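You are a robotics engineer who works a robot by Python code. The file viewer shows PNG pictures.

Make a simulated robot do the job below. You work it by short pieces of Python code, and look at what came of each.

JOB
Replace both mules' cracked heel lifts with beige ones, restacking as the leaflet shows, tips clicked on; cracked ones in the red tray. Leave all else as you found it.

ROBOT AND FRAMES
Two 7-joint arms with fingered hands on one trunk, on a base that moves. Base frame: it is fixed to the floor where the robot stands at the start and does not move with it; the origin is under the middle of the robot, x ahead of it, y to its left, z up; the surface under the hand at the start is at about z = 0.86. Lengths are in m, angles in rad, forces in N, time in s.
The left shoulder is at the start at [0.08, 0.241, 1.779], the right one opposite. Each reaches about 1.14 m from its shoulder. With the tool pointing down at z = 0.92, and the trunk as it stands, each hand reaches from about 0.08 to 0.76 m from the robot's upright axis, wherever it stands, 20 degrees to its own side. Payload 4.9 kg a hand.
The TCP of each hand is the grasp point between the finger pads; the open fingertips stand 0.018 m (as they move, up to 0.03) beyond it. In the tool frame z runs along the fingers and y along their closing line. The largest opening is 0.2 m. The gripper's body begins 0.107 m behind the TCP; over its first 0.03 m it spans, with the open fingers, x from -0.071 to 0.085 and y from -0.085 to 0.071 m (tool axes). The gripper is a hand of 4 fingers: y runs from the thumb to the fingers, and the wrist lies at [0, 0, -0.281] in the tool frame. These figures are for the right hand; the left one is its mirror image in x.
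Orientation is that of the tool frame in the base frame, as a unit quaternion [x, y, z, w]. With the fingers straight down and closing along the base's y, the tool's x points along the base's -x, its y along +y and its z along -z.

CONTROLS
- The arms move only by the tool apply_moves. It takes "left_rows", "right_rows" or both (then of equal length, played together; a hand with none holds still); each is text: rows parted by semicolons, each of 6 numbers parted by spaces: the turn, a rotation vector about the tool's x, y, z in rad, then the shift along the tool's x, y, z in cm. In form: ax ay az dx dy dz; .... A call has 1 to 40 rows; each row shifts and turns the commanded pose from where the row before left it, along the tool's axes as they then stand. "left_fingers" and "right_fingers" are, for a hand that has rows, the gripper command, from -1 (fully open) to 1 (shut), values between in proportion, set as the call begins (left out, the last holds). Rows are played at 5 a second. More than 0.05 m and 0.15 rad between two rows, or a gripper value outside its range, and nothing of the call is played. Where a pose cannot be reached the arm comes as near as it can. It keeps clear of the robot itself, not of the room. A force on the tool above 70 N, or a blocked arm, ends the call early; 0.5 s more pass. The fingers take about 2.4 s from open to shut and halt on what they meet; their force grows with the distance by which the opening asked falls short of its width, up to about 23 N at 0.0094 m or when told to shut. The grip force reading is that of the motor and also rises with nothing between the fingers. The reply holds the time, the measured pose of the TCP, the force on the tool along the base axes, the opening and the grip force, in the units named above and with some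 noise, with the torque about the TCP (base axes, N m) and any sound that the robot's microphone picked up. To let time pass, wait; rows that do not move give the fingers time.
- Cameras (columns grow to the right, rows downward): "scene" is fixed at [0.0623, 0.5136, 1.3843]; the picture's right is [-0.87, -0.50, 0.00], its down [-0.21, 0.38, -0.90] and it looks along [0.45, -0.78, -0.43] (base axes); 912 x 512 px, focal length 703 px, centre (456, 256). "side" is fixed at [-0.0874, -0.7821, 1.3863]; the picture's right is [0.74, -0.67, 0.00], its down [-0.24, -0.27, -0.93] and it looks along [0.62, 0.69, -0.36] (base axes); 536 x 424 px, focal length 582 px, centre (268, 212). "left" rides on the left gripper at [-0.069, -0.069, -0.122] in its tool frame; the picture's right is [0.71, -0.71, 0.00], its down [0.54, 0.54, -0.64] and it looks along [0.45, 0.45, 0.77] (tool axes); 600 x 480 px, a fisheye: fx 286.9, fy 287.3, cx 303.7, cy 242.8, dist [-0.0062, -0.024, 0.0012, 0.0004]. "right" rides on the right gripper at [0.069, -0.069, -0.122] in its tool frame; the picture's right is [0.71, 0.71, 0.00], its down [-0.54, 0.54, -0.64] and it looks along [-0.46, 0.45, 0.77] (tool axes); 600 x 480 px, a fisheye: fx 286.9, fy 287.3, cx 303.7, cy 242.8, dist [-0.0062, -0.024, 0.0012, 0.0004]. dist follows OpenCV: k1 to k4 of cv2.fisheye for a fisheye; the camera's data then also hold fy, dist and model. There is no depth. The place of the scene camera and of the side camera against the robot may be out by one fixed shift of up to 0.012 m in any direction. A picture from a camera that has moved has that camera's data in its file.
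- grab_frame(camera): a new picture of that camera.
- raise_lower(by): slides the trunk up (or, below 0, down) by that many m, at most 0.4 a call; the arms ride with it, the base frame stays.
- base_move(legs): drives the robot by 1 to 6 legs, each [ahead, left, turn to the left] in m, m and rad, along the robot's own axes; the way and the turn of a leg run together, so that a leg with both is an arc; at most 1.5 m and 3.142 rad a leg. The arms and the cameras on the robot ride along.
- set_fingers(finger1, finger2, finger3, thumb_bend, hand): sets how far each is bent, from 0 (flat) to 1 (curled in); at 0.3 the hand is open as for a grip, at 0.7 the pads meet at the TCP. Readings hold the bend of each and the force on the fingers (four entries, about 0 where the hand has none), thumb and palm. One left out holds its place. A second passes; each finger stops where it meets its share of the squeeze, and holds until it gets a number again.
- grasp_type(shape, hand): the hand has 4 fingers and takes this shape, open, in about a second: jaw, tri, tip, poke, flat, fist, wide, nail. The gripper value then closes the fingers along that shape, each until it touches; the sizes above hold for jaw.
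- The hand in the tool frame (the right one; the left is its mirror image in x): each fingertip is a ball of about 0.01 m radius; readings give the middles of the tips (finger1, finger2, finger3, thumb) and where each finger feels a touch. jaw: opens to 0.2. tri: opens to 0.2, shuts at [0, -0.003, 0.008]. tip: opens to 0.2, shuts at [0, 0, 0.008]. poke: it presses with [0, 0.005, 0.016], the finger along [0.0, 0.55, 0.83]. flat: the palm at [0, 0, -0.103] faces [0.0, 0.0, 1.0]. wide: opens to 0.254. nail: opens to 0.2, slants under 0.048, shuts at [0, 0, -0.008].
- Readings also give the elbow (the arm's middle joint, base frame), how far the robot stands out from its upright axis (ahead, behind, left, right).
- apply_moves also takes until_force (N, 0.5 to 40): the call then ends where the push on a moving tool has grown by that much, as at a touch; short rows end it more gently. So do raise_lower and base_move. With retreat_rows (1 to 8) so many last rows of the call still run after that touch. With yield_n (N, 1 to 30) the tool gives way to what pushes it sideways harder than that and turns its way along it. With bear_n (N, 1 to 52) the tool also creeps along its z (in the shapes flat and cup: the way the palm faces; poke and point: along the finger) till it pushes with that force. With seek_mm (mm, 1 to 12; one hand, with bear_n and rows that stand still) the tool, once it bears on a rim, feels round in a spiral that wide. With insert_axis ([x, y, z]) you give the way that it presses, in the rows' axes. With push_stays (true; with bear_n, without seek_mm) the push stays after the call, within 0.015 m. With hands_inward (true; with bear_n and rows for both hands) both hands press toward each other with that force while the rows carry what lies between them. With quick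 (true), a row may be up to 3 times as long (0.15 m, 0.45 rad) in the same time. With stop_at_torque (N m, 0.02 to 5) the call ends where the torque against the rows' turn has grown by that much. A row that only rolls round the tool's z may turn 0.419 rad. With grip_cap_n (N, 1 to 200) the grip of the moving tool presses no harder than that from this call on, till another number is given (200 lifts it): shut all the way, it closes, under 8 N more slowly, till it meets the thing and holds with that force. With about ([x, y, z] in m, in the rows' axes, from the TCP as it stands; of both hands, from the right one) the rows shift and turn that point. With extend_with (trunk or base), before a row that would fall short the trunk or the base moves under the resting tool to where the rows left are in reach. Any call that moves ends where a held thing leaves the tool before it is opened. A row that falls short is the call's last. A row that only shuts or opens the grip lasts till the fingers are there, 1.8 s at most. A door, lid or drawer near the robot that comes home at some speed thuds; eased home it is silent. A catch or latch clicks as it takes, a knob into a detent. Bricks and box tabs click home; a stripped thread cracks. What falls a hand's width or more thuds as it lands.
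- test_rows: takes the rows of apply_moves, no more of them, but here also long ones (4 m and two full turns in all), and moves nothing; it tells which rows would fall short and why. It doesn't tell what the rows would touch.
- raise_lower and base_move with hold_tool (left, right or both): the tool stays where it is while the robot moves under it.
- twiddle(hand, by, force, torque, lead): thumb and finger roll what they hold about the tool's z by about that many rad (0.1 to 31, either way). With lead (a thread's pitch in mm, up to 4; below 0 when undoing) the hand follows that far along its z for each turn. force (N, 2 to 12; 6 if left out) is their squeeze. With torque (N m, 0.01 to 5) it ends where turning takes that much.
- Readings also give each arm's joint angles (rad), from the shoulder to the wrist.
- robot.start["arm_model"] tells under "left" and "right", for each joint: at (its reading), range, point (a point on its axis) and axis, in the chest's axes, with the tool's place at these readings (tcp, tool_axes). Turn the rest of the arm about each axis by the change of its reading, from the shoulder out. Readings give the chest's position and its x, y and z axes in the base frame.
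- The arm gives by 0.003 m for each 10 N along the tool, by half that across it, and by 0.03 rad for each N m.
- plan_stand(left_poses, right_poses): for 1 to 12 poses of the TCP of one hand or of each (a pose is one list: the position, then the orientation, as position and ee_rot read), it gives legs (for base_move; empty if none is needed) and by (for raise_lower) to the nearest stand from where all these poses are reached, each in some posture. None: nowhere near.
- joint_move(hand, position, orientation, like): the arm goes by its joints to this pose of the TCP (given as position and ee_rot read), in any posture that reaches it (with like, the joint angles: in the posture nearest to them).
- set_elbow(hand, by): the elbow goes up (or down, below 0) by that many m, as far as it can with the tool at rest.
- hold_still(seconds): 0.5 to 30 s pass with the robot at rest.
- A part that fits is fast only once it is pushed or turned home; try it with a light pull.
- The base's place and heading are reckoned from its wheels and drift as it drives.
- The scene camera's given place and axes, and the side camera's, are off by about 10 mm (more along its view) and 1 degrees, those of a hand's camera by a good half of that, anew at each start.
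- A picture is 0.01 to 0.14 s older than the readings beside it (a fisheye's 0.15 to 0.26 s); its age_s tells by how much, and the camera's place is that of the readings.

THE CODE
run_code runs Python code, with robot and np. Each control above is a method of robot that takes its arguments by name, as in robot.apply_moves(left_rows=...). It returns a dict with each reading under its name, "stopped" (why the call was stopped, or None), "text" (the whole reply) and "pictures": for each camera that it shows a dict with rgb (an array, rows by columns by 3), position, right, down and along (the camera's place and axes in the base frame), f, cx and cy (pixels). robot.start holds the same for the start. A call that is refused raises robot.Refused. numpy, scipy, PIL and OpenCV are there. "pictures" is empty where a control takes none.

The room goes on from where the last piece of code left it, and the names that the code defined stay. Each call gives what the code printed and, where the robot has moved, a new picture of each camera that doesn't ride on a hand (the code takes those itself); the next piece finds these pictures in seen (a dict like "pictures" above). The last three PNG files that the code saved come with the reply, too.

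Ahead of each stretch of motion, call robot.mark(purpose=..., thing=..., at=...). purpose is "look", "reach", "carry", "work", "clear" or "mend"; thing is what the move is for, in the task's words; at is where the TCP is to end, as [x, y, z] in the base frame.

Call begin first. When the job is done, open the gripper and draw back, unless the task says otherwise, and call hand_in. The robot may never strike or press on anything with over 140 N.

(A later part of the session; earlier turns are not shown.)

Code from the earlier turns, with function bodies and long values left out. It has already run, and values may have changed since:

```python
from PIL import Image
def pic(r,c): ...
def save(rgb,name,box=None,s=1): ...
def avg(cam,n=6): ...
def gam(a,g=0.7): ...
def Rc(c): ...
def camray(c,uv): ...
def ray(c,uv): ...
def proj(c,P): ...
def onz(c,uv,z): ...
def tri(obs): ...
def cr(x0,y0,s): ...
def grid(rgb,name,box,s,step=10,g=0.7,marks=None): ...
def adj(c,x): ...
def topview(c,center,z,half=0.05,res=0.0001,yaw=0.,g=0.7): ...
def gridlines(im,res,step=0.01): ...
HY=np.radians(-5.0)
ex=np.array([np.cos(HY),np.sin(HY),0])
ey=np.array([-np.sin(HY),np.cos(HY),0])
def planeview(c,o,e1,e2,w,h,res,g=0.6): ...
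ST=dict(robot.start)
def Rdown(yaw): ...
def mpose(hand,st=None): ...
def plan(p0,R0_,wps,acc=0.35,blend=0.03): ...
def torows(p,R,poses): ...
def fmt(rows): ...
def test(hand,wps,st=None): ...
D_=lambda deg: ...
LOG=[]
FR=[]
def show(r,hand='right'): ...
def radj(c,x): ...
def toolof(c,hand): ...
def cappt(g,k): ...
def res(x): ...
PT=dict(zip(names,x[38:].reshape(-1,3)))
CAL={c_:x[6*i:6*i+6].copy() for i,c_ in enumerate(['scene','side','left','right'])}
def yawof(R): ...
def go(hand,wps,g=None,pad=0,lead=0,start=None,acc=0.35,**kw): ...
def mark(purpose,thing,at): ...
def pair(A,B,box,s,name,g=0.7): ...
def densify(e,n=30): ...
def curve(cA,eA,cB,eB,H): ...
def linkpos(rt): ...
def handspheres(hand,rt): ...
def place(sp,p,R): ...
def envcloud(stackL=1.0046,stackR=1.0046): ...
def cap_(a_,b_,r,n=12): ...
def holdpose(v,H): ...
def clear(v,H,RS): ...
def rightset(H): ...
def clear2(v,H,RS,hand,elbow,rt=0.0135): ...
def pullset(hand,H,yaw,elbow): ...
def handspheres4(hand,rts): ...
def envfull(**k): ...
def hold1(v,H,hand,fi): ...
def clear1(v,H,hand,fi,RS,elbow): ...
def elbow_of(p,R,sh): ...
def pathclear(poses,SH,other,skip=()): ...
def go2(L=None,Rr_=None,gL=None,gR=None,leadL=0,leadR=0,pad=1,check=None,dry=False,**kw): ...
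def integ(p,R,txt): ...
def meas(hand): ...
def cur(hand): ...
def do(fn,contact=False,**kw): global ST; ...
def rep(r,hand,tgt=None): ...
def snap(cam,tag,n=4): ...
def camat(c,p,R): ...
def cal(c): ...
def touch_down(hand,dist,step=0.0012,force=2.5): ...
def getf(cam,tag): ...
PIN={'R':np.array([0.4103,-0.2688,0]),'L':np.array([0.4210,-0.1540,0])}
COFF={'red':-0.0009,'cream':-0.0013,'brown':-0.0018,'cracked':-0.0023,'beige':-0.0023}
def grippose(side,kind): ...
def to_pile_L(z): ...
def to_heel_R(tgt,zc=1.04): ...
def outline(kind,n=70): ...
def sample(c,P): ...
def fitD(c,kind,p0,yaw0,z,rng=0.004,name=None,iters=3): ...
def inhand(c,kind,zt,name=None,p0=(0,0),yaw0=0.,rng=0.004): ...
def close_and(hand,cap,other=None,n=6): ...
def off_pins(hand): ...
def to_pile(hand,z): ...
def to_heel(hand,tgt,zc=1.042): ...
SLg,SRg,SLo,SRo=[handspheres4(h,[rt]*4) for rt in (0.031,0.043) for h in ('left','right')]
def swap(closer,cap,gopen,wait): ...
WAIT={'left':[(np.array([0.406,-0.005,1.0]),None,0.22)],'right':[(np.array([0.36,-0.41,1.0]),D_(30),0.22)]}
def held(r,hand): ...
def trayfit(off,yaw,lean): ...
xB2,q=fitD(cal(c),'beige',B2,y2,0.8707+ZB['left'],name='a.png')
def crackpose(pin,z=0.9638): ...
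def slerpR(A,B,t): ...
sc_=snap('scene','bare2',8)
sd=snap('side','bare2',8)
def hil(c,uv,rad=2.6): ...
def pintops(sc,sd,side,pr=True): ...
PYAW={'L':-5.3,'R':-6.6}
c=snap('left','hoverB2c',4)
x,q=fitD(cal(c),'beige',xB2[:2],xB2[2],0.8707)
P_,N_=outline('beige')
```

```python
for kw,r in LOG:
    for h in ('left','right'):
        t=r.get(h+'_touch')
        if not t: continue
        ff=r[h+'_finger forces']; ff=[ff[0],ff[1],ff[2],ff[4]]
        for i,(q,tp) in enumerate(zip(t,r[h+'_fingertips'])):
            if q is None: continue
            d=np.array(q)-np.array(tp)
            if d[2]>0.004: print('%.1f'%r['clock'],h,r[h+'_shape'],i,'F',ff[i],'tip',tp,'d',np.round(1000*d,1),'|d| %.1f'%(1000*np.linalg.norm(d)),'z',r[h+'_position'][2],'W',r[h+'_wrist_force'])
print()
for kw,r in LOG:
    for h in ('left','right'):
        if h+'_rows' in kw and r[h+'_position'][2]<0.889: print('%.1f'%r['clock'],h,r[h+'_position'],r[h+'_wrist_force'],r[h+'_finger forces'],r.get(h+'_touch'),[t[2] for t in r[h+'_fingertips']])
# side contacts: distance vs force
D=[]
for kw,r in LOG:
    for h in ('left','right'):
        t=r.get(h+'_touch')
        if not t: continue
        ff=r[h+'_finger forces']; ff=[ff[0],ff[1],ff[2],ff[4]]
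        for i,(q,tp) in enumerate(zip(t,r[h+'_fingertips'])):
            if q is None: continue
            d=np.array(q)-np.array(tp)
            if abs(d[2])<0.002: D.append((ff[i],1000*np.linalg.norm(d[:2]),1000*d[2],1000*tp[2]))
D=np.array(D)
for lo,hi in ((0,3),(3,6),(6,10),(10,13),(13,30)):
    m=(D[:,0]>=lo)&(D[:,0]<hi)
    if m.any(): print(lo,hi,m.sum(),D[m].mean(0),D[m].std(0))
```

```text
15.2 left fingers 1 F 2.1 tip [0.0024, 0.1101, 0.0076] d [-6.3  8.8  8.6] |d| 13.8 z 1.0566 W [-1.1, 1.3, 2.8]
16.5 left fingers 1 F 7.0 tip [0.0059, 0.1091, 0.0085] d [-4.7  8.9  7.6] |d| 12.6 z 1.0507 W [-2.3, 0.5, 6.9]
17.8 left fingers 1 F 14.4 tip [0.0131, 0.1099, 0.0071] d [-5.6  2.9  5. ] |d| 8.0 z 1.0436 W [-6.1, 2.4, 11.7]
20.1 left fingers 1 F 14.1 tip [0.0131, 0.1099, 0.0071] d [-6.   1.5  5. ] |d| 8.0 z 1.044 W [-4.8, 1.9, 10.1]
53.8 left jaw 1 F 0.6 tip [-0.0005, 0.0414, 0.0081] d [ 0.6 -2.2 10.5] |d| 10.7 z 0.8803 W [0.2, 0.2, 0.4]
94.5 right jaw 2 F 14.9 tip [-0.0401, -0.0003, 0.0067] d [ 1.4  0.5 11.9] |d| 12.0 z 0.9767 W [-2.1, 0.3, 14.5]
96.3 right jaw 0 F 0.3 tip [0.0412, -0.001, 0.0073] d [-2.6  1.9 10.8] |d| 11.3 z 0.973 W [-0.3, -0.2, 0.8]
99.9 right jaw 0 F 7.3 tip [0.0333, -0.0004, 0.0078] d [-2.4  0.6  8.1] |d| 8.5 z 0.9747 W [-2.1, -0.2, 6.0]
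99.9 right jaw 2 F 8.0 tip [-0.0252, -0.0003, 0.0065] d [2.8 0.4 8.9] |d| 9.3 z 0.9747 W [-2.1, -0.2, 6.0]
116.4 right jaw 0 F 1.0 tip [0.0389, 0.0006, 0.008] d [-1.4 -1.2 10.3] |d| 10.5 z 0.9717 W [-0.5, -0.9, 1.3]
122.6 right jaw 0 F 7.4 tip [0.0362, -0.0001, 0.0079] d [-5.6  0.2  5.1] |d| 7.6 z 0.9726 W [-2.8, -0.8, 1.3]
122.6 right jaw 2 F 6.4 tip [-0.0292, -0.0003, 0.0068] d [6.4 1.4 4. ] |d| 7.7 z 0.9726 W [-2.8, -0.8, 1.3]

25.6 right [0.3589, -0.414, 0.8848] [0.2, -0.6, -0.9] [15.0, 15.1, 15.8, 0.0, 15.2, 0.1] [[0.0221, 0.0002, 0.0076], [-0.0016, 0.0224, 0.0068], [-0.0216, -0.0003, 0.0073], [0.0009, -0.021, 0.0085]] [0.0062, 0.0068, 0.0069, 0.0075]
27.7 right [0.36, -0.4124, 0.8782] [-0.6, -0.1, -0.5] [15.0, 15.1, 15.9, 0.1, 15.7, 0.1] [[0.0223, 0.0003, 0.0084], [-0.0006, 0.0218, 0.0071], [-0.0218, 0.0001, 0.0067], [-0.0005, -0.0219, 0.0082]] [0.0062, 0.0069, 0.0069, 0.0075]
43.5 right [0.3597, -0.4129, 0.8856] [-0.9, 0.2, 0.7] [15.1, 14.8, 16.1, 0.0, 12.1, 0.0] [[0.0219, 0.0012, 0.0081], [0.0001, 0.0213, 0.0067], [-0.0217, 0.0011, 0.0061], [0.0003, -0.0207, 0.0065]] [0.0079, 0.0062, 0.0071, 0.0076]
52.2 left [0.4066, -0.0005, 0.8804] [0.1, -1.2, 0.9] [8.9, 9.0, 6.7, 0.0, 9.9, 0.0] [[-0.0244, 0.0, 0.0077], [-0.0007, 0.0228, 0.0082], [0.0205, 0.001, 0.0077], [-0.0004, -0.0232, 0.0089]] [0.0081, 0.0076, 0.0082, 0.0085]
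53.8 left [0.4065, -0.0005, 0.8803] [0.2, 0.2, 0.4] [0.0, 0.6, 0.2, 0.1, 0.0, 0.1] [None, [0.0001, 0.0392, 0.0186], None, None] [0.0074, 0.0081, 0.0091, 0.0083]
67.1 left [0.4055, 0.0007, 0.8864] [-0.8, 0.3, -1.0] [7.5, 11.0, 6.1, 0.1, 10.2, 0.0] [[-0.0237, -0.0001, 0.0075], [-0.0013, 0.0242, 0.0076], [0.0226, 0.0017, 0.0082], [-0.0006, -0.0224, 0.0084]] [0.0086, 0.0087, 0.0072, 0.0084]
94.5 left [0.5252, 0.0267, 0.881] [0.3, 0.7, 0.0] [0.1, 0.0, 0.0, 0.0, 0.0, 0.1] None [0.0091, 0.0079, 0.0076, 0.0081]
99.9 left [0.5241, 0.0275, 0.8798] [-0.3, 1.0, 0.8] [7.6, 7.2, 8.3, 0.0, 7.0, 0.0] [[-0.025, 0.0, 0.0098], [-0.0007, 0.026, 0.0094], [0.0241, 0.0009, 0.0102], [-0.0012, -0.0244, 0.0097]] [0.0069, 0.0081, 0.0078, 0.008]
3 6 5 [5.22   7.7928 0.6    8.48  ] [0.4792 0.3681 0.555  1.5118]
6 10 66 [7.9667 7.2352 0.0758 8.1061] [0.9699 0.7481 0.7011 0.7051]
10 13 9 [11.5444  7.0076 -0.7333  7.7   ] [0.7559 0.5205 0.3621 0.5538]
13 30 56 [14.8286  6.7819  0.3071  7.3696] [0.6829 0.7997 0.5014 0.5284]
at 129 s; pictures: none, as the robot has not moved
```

```python
hB2=np.radians(-26.2); gB2=np.array([0.5494,0.0731,0])+COFF['beige']*np.array([np.cos(hB2),np.sin(hB2),0])
pr,Rr=cur('right')
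wR=[(pr+[0,0,0.03],None,0.08,0.01),(np.array([0.474,-0.44,0.985]),D_(40),0.15)]
wL=[(gB2+[0,0,0.895],Rdown(hB2),0.08,0.004),(gB2+[0,0,0.883],None,0.04,0.002),(gB2+[0,0,0.8728],None,0.015)]
mark('reach','beige heel lift',gB2+[0,0,0.877])
r=go2(wL,wR,gL=0.43,gR=0.41,leadR=3,pad=2,contact=True)
print(r.get('heard'))
a=snap('left','pressB2',2); b=snap('right','overTray2',2)
grid(a['rgb'],'a.png',(150,90,450,390),3,20); grid(b['rgb'],'b.png',(100,0,500,400),2.2,20)
```

```text
left t 130.8 stop=None est [0.5473 0.0741 0.8728] meas-est [ 1.2 -1.5  5.6] err [ 0. -0. -0.] yaw -26.20 tilt [ 0. -0.]
   F [-2.5, 2.2, 16.8] mean [-3.12, 1.99, 18.3] T [-0.05, 0.15, -0.12] w 0.0575 gf 0.0 ff [1.4, 5.1, 3.4, 0.0, 8.4, 0.0]
   tips [[-0.0382, 0.0005, 0.0079], [0.0001, 0.0381, 0.0083], [0.0375, 0.0001, 0.0078], [-0.0002, -0.0383, 0.0081]] 
   touch [[-0.0355, -0.0024, 0.0192], [-0.0005, 0.0366, 0.0192], [0.0358, -0.0022, 0.0191], [-0.0009, -0.0394, 0.0193]]
right t 130.8 stop=None est [ 0.474 -0.44   0.985] meas-est [-0.8  0.8  1.6] err [ 0. -0.  0.] yaw 40.00 tilt [-0.  0.]
   F [0.5, 0.1, 0.6] mean [-0.29, -0.24, 0.48] T [0.01, 0.01, -0.03] w 0.0599 gf 0.0 ff [0.0, 0.0, 0.0, 0.0, 0.1, 0.1]
   tips [[0.0404, -0.0002, 0.0074], [-0.0001, 0.0402, 0.0082], [-0.0391, -0.0002, 0.0082], [0.0004, -0.0389, 0.0085]] 
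   touch None
None
at 131 s; pictures: scene, side, a.png, b.png
```

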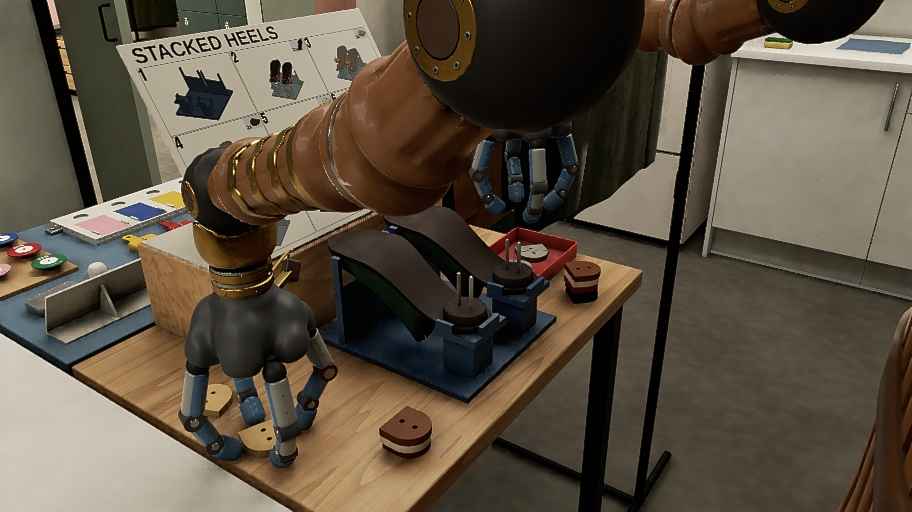

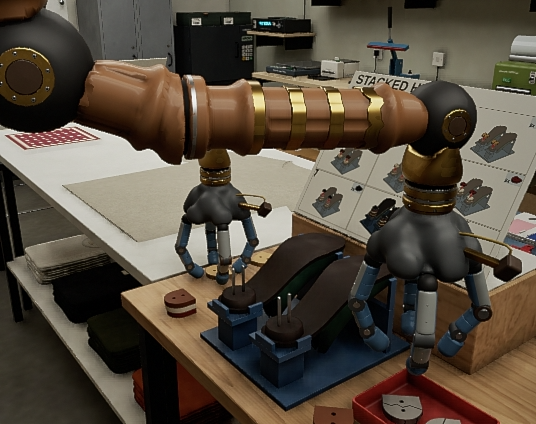

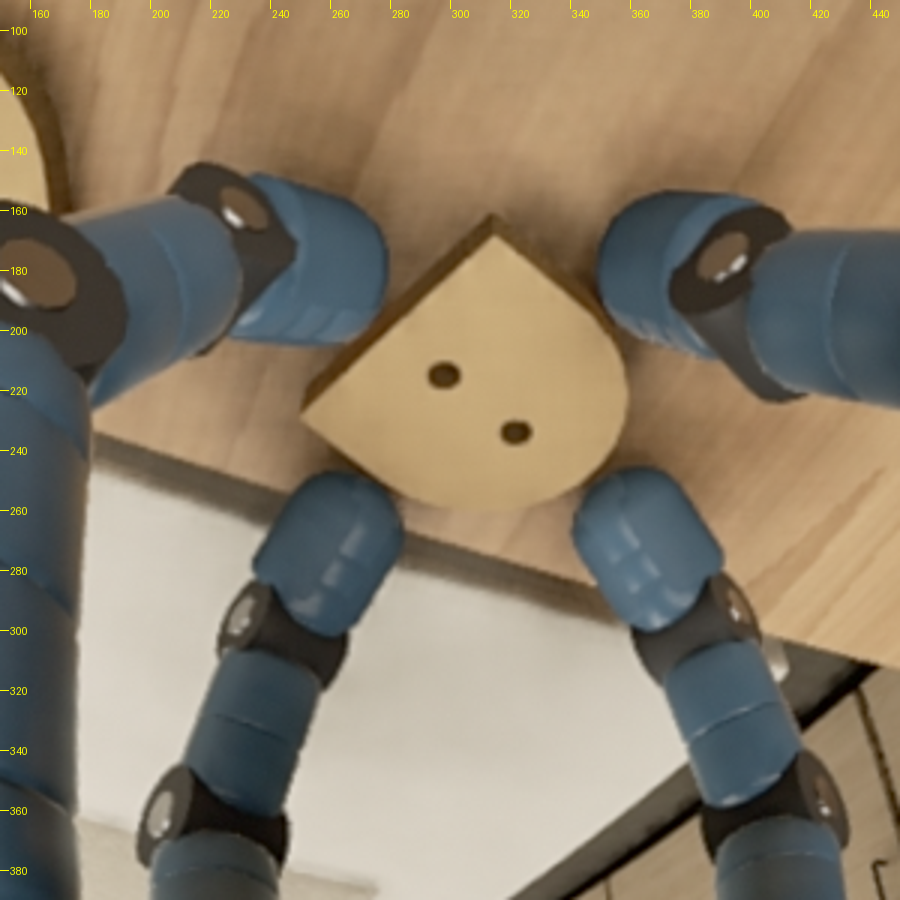

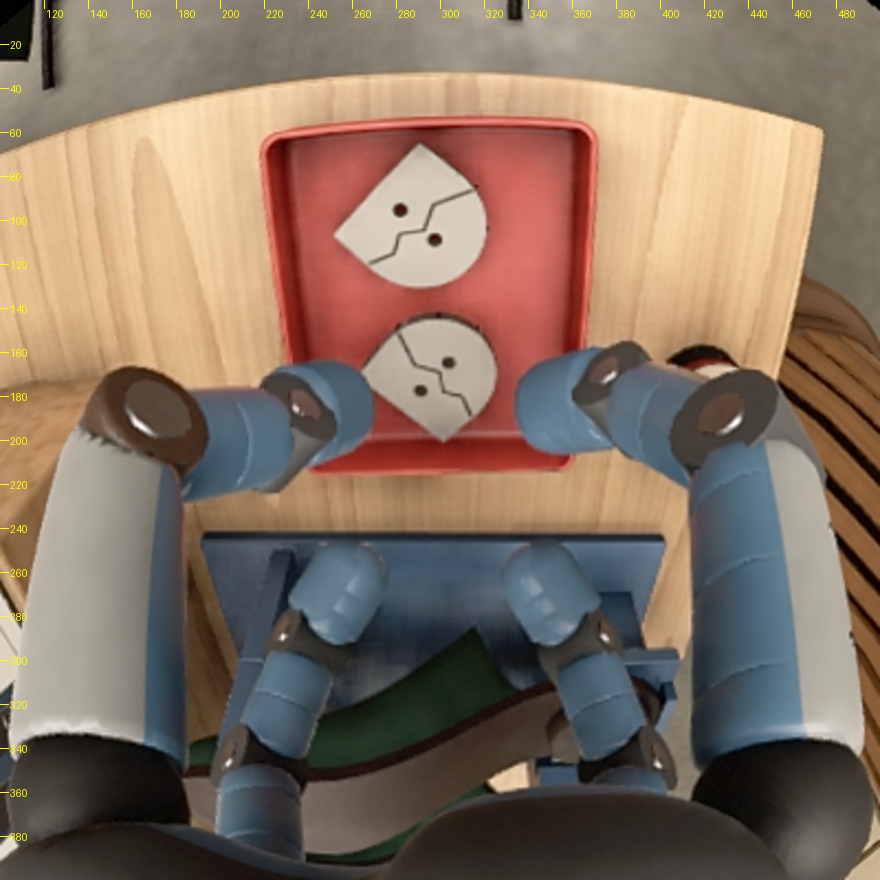

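```python
a=snap('left','pressB2',6)
for tag in ('preB2','gripB2','pressB2'):
    for zt in (0.008,0.0095,0.011):
        inhand(getf('left',tag),'beige',zt,p0=(0.002,0))
for tag,k in (('gripBrownL','brown'),('gripCreamL','cream'),('gripRedL','red')):
    inhand(getf('left',tag),k,0.0045)
print([meas('left')[0] for i in range(5)])
print(ST['left_position'],ST['left_ee_rot'])
pair(getf('left','gripB2'),getf('left','pressB2'),(200,130,420,320),3.5,'a.png')
```

```text
preB2 beige: x 2.00 y -0.47 yaw -0.09 scale 1.004 (72, 58, 0.11)
  preB2 beige: x 1.19 y 0.27 yaw -0.08 scale 1.016 (72, 62, 0.13)
  preB2 beige: x 0.35 y 0.98 yaw -0.10 scale 1.029 (72, 58, 0.11)
  gripB2 beige: x 2.61 y 0.64 yaw 0.10 scale 1.009 (58, 36, 0.22)
  gripB2 beige: x 1.79 y 1.35 yaw 0.05 scale 1.021 (58, 35, 0.2)
  gripB2 beige: x 0.98 y 2.18 yaw 0.05 scale 1.034 (58, 36, 0.22)
  pressB2 beige: x 1.16 y 1.14 yaw -0.02 scale 1.016 (68, 55, 0.1)
  pressB2 beige: x 0.36 y 1.90 yaw -0.01 scale 1.027 (68, 56, 0.12)
  pressB2 beige: x -0.47 y 2.65 yaw 0.04 scale 1.040 (68, 55, 0.11)
  gripBrownL brown: x 1.17 y 1.27 yaw -0.39 scale 1.013 (42, 32, 0.11)
  gripCreamL cream: x 1.29 y 1.11 yaw -0.23 scale 1.010 (57, 42, 0.1)
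  gripRedL red: x 1.51 y 0.29 yaw -0.85 scale 1.010 (58, 43, 0.11)
[array([0.5485, 0.0726, 0.8784]), array([0.5485, 0.0726, 0.8784]), array([0.5485, 0.0726, 0.8784]), array([0.5485, 0.0726, 0.8784]), array([0.5485, 0.0726, 0.8784])]
[0.5495, 0.0725, 0.8785] [0.226, 0.974, 0.002, 0.0]
at 131 s; pictures: a.png
```

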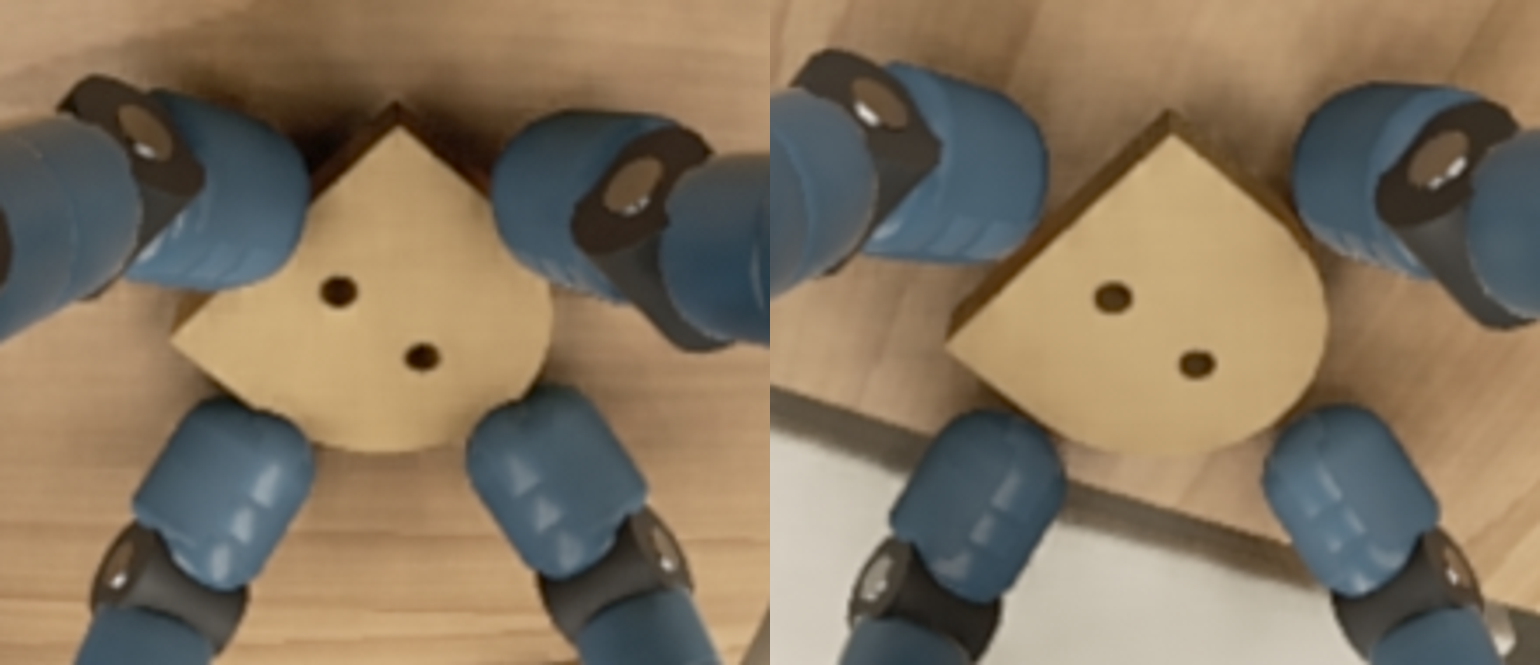

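```python
r=do(robot.apply_moves,contact=True,left_rows=fmt([np.zeros(6)]*5),left_fingers=1.0,grip_cap_n=9); rep(r,'left')
a=snap('left','gripB2b',3)
inhand(a,'beige',0.0073,p0=(0.002,0),name='a.png')
```

```text
left t 132.2 stop=None est [0.5473 0.0741 0.8728] meas-est [ 1.7 -3.4  5.6] err None yaw -26.20 tilt [ 0. -0.]
   F [-1.7, -1.6, 15.2] mean [-2.27, -0.17, 17.53] T [-0.19, 0.18, -0.01] w 0.0478 gf 8.5 ff [8.3, 10.5, 10.1, 0.1, 16.4, 0.0]
   tips [[-0.031, 0.0002, 0.0074], [0.0002, 0.0334, 0.0079], [0.0331, 0.0002, 0.0077], [0.0001, -0.0328, 0.0077]] 
   touch [[-0.0236, 0.0003, 0.0093], [-0.0002, 0.0268, 0.0105], [0.0269, 0.0001, 0.0109], [0.0004, -0.0308, 0.014]]
  gripB2b beige: x 1.00 y 0.30 yaw -0.20 scale 1.013 (54, 41, 0.15)
at 132 s; pictures: scene, side, a.png
```

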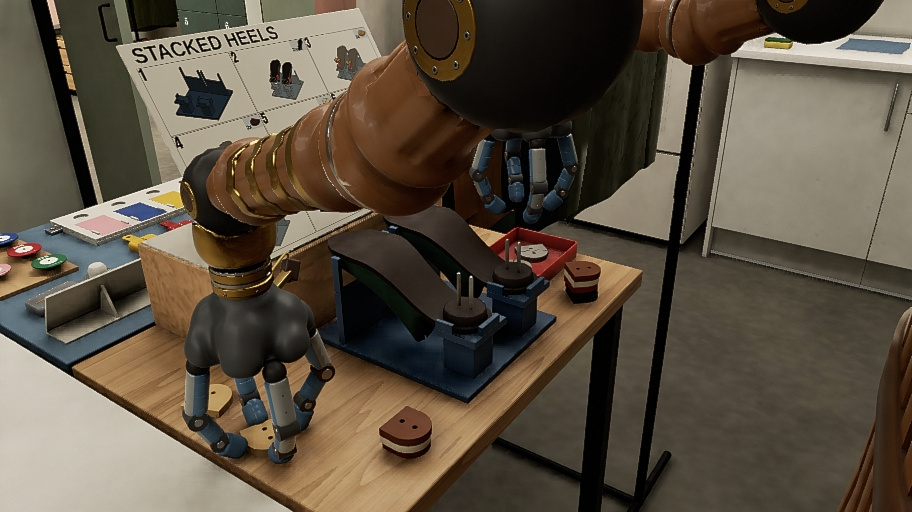

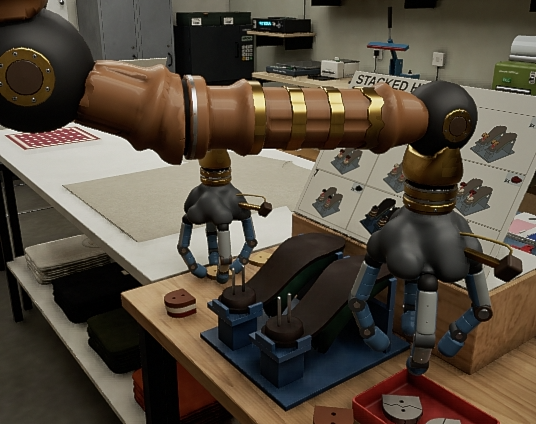

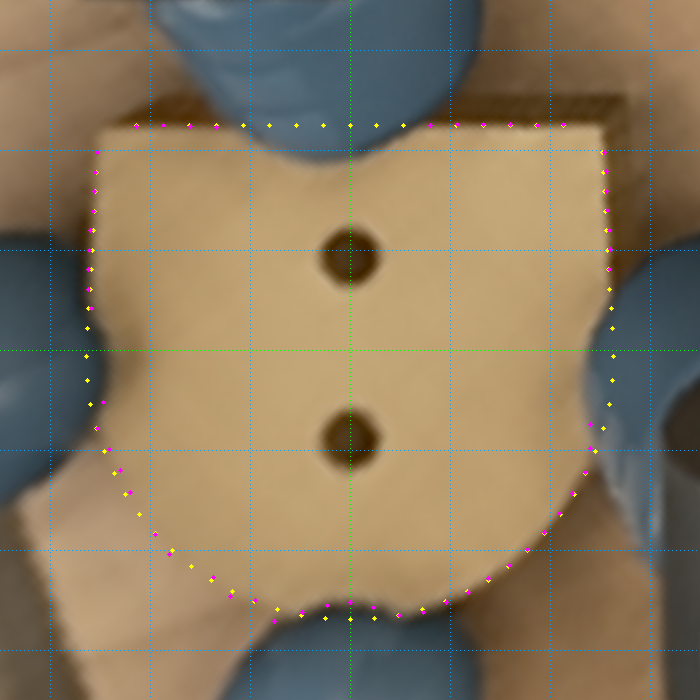

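```python
def dark(c,uv,ru=3.2,rv=2.3,search=3):
    im=c['rgb'].astype(float); im=0.6*im[...,0]+0.4*im[...,1]; u,v=uv
    from scipy.ndimage import gaussian_filter
    x0,y0=int(u)-12,int(v)-12; w=im[y0:y0+25,x0:x0+25]; dg=gaussian_filter(w,(2.0,3.0))-gaussian_filter(w,(0.6,1.0))
    yy,xx=np.mgrid[y0:y0+25,x0:x0+25]; xx=xx+0.5; yy=yy+0.5
    m=np.hypot(xx-u,yy-v)<=search; k=np.argmax(np.where(m,dg,-1e9)); u,v=xx.flat[k],yy.flat[k]
    for _ in range(4):
        e=np.hypot((xx-u)/ru,(yy-v)/rv); bg=np.median(w[(e>1.05)&(e<1.6)]); d=np.clip(bg-w,0,None)*(e<1.1); d=np.clip(d-0.2*d.max(),0,None)
        u=(d*xx).sum()/d.sum(); v=(d*yy).sum()/d.sum()
    return np.array([u,v]),(bg-w[e<1.1].min())/bg
def holes2(sc,sd,mid,yaw,z,name=None,pr=True):
    out=[];M={'scene':[],'side':[]}
    for sg in (1,-1):
        P0=np.array([mid[0]+sg*0.009*np.cos(yaw),mid[1]+sg*0.009*np.sin(yaw),z]); obs=[];q=[]
        for c in (sc,sd):
            cc=cal(c); uv,m=dark(c,proj(cc,P0)); obs.append((cc,uv)); q.append(round(float(m),2)); M[c['cam']].append(uv)
        P,res=tri(obs); out.append(P)
        if pr: print('   hole',sg,np.round(P,4),[float(v) for v in res],q)
    m=(out[0]+out[1])/2; d=out[0]-out[1]; yw=np.degrees(np.arctan2(d[1],d[0]))
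    print('holes mid',np.round(m,4),'len %.1f yaw %.1f'%(1000*np.linalg.norm(d[:2]),yw))
    if name:
        ims=[]
        for c in (sc,sd):
            u=np.mean(M[c['cam']],0).astype(int); grid(c['rgb'],'tmp.png',(u[0]-40,u[1]-30,u[0]+40,u[1]+50),9,10,marks=M[c['cam']]); ims.append(np.array(Image.open('tmp.png')))
        os.remove('tmp.png'); Image.fromarray(np.hstack(ims)).save(name)
    return m,yw
import os
f=getf('scene','upRedL'); pe=f['est']['left'][0]; print(pe)
holes2(f,getf('side','upRedL'),pe,HY,pe[2]-0.0055,'a.png')
inhand(getf('left','upRedL'),'red',0.0045); inhand(getf('left','upRedL'),'red',0.0033)
pl,Rl=cur('left')
tg=PIN['L']-0.0018*ex+[0,0,1.0215]
w1=[(pl+[0,0,0.009],None,0.03,0.002),(pl+[0,0,0.030],None,0.08)]
w2=[(np.array([0.52,0.045,0.97]),D_(-20),0.22,0.04),(np.array([0.435,-0.075,1.045]),D_(-8),0.22,0.04),(tg+[0,0.006,0.02],D_(PYAW['L']),0.18,0.012),(tg,None,0.07)]
go2(w1+w2,None,check=(SLg,SRo),dry=True)
```

```text
[ 0.4195 -0.153   1.0224]
   hole 1 [ 0.4334 -0.1572  1.0166] [1.8, 1.8] [0.75, 0.79]
   hole -1 [ 0.413  -0.1526  1.0168] [0.3, 0.3] [0.76, 0.68]
holes mid [ 0.4232 -0.1549  1.0167] len 20.9 yaw -12.7
  upRedL red: x 0.64 y 0.74 yaw -0.64 scale 1.022 (52, 36, 0.11)
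  upRedL red: x 1.35 y 0.13 yaw -0.56 scale 1.012 (52, 37, 0.13)
rows 15 hand-hand [331, 331, 330, 325, 315, 299, 271, 242, 216, 189, 158, 139, 131, 127, 127]
env [(-2, 60), (4, 60), (19, 60), (37, 60), (66, 60), (81, 60), (69, 60), (47, 60), (36, 60), (27, 60), (26, 60), (23, 60), (12, 60), (6, 60), (6, 60)]
every row is in reach
at 132 s; pictures: scene, side, a.png
```

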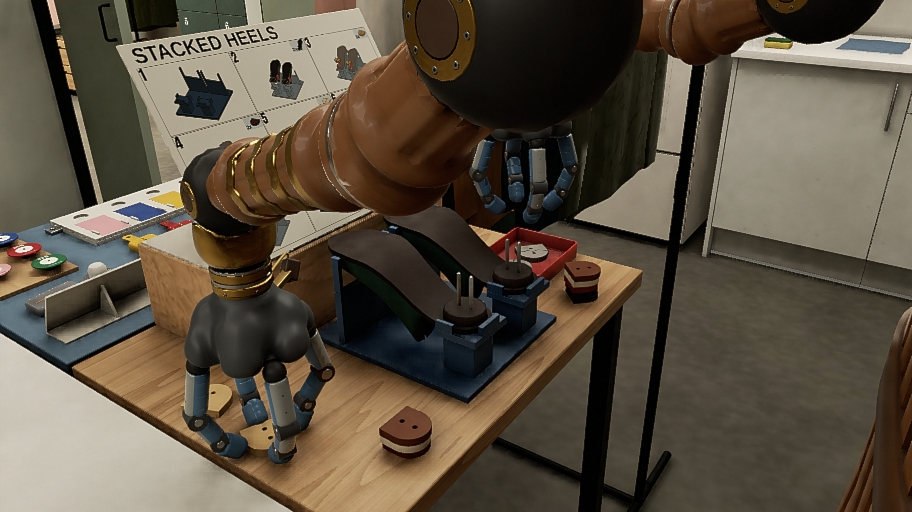

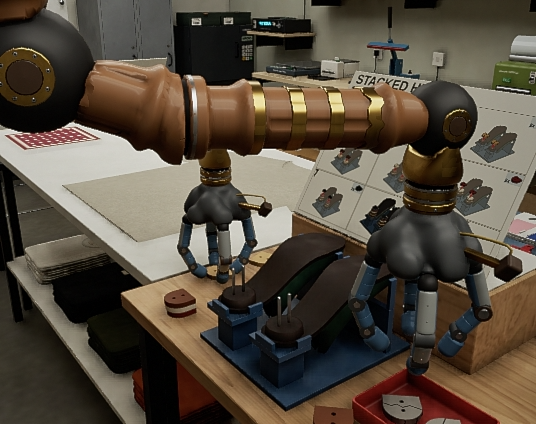

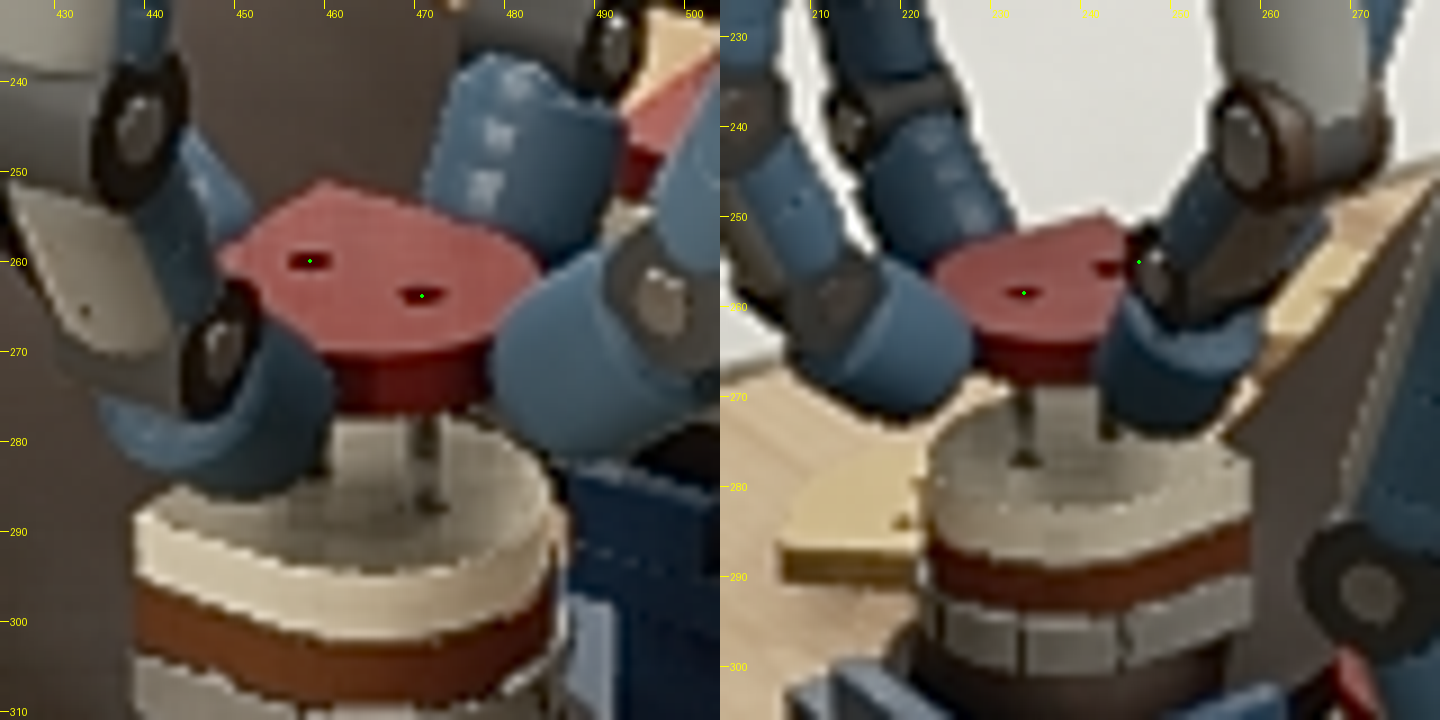

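```python
def depth(r,hand):
    t=r.get(hand+'_touch') or [None]*4
    d=[1000*(q[2]-tp[2]) for q,tp in zip(t,r[hand+'_fingertips']) if q is not None]
    return np.round(d,1),(np.mean([1000*q[2] for q in t if q is not None]) if d else 99)
mark('carry','beige heel lift',tg)
r=go('left',w1,lead=2,grip_cap_n=3)
d,m=depth(r,'left'); print(d,m)
if len(d)==4 and m<10.6 and not r['stopped']:
    r=go('left',w2,pad=1); print(depth(r,'left'),r.get('heard'))
a=snap('left','insB2',1); sc_=snap('scene','insB2',1); sd=snap('side','insB2',1)
grid(a['rgb'],'b.png',(150,90,450,390),3,20)
```

```text
left t 134.4 stop=None est [0.5471 0.0741 0.9026] meas-est [-0.5 -0.1 -0.3] err [-0.3 -0.  -0.2] yaw -26.07 tilt [0.0011 0.002 ]
   F [-0.9, 0.3, 0.2] mean None T [-0.02, 0.0, 0.01] w 0.0459 gf 2.5 ff [2.5, 3.1, 2.9, 0.1, 3.3, 0.0]
   tips [[-0.0314, -0.0002, 0.008], [-0.0002, 0.034, 0.008], [0.0331, 0.0002, 0.0077], [0.0001, -0.0341, 0.009]] 
   touch [[-0.0245, 0.0005, 0.0099], [-0.001, 0.0259, 0.0104], [0.0257, 0.0005, 0.0101], [-0.0014, -0.0268, 0.0103]]
[1.9 2.4 2.4 1.3] 10.175
left t 137.6 stop=None est [ 0.4194 -0.1534  1.0214] meas-est [-0.4 -0.3 -0.1] err [-0.4 -0.3 -0.1] yaw -5.40 tilt [-0.0001  0.0001]
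   F [0.0, 0.5, -1.7] mean None T [0.01, 0.01, 0.03] w 0.0459 gf 2.9 ff [2.1, 2.9, 2.5, 0.0, 3.3, 0.0]
   tips [[-0.0314, -0.0002, 0.008], [-0.0002, 0.034, 0.008], [0.0331, 0.0002, 0.0077], [0.0001, -0.0341, 0.009]] 
   touch [[-0.0239, -0.0003, 0.0096], [-0.0006, 0.0271, 0.0105], [0.0257, -0.0001, 0.0104], [-0.0012, -0.0258, 0.0107]]
(array([1.6, 2.5, 2.7, 1.7]), np.float64(10.3)) None
at 138 s; pictures: scene, side, b.png
```

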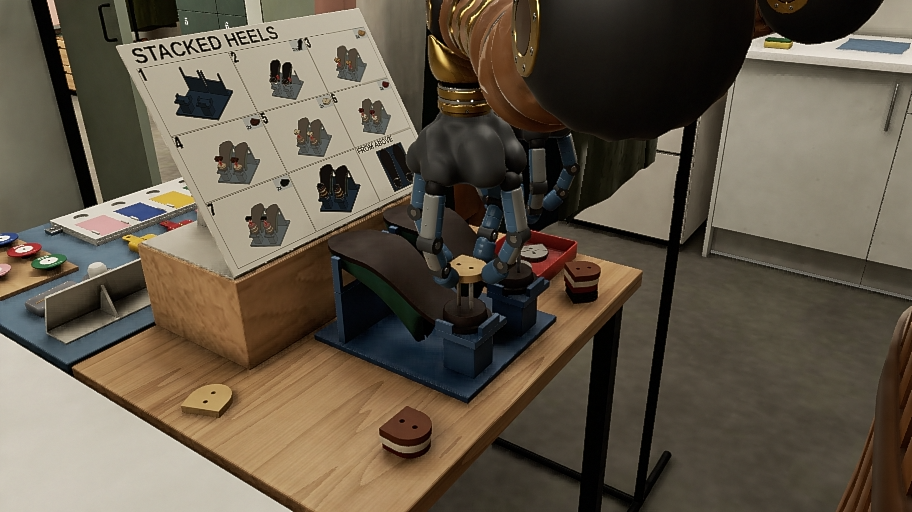

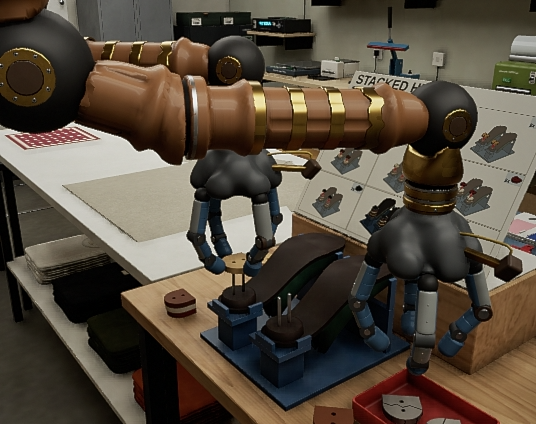

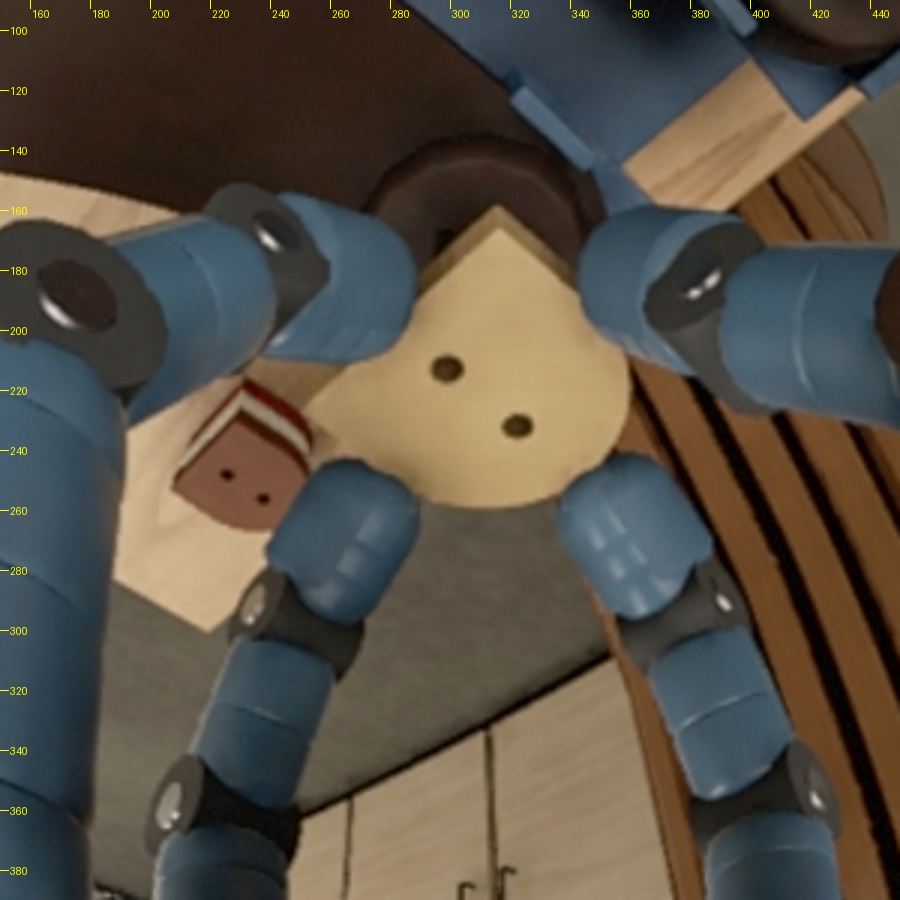

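```python
def holes3(sc,sd,mid,yaw,z,name=None):
    """rear hole from both cameras, front hole from the scene camera"""
    h=np.array([np.cos(yaw),np.sin(yaw),0]); m0=np.array([mid[0],mid[1],z]); S,D=cal(sc),cal(sd)
    a,qa=dark(sc,proj(S,m0-0.009*h),search=2.5); b,qb=dark(sd,proj(D,m0-0.009*h),search=2.5); P,res=tri([(S,a),(D,b)])
    f,qf=dark(sc,proj(S,P+0.018*h),search=1.5); Pf=onz(S,f,P[2]); g_,qg=dark(sd,proj(D,P+0.018*h),search=1.0); P2,res2=tri([(S,f),(D,g_)])
    print('  rear',np.round(P,4),[float(v) for v in res],'front(scene)',np.round(Pf,4),'front(both)',np.round(P2,4),[float(v) for v in res2],'q',np.round([qa,qb,qf,qg],2))
    if name:
        ims=[]
        for c,mk in ((sc,[a,f]),(sd,[b,g_])):
            u=np.mean(mk,0).astype(int); grid(c['rgb'],'tmp.png',(u[0]-40,u[1]-30,u[0]+40,u[1]+50),9,10,marks=mk); ims.append(np.array(Image.open('tmp.png')))
        os.remove('tmp.png'); Image.fromarray(np.hstack(ims)).save(name)
    return P+0.009*h
pe,Re=cur('left')
x,q=inhand(a,'beige',0.0085,p0=(0.002,0))
yw=yawof(Re)+x[2]
mid=holes3(sc_,sd,pe+0.0018*ex,yw,pe[2]-0.009,'a.png')
print('mid',mid,'PIN-mid',1000*(PIN['L']-mid)[:2],'yaw',np.degrees(yw))
print('by hand cam',1000*(PIN['L']-(pe+x[0]*ex+x[1]*ey))[:2])
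```

```text
insB2 beige: x 1.48 y 0.14 yaw -0.34 scale 1.015 (56, 42, 0.13)
  rear [ 0.4128 -0.153   1.0111] [0.1, 0.1] front(scene) [ 0.4305 -0.1545  1.0111] front(both) [ 0.4344 -0.1598  1.0092] [1.5, 1.5] q [0.74 0.65 0.81 0.81]
mid [ 0.4217 -0.1539  1.0111] PIN-mid [-0.118  0.647] yaw -5.736810447173013
by hand cam [0.7004 0.1386]
at 138 s; pictures: a.png
```

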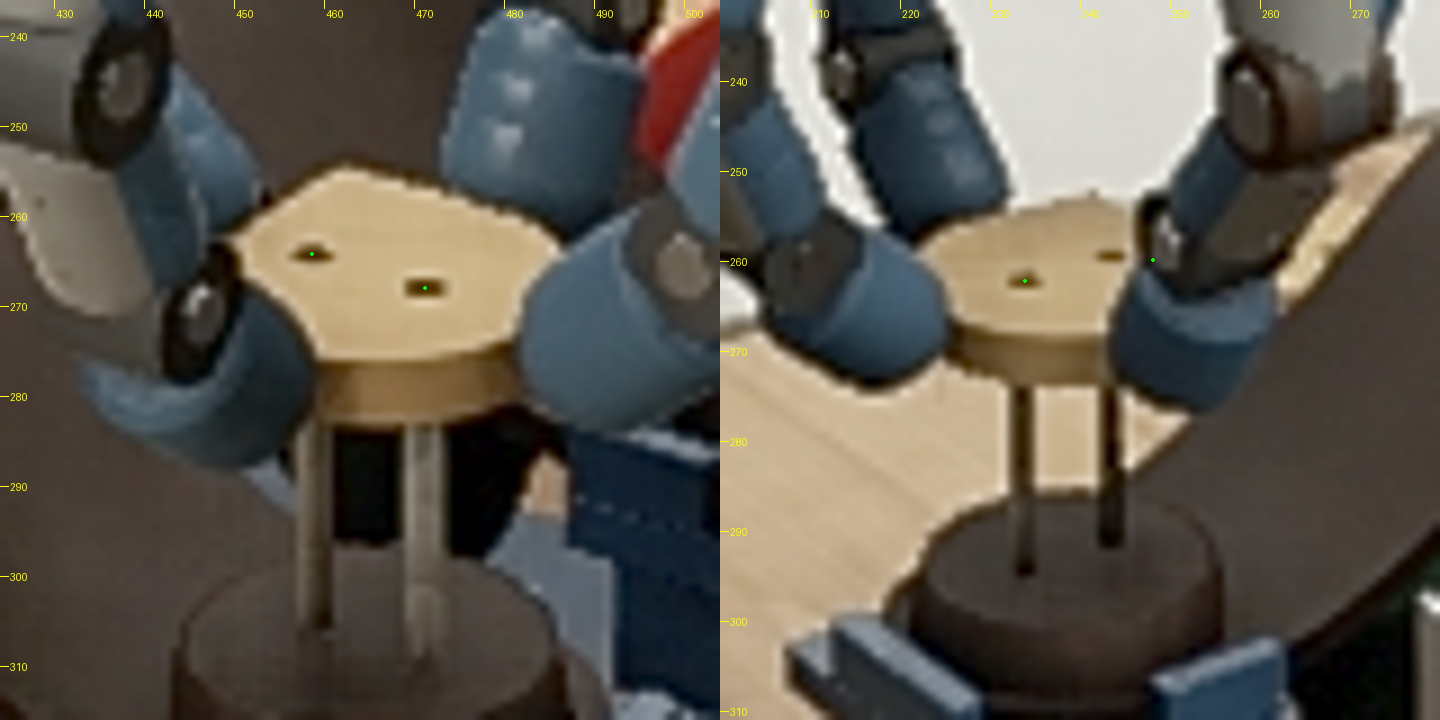

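```python
pe,Re=cur('left'); t0=pe+[0,0.0005,0]
tg=np.array([t0[0],t0[1],0.981])
mark('carry','beige heel lift',tg)
r=go('left',[(t0+[0,0,-0.001],D_(-5.1),0.02,0.0005),(t0+[0,0,-0.008],None,0.015,0.001),(tg,None,0.025)],until_force=4)
print(depth(r,'left'),r.get('heard'))
sc_=snap('scene','onB2',1); sd=snap('side','onB2',1)
grid(sc_['rgb'],'a.png',(405,236,535,346),6,20); grid(sd['rgb'],'b.png',(187,234,297,324),7,20)
```

```text
left t 140.0 stop=None est [ 0.4196 -0.1532  0.9808] meas-est [ 0.4 -0.5 -0.3] err [ 0.2 -0.3 -0.2] yaw -5.06 tilt [-0.0011  0.0013]
   F [0.1, 1.6, 0.0] mean None T [0.08, 0.03, -0.01] w 0.0462 gf 2.6 ff [1.8, 3.7, 2.2, 0.0, 3.0, 0.1]
   tips [[-0.0314, -0.0002, 0.008], [-0.0002, 0.034, 0.008], [0.0331, 0.0002, 0.0077], [-0.0003, -0.0333, 0.0085]] 
   touch [[-0.0234, 0.0002, 0.0097], [-0.0012, 0.0257, 0.0099], [0.0255, 0.0005, 0.0098], [-0.0006, -0.0251, 0.0099]]
(array([1.7, 1.9, 2.1, 1.4]), np.float64(9.825)) None
at 140 s; pictures: scene, side, a.png, b.png
```

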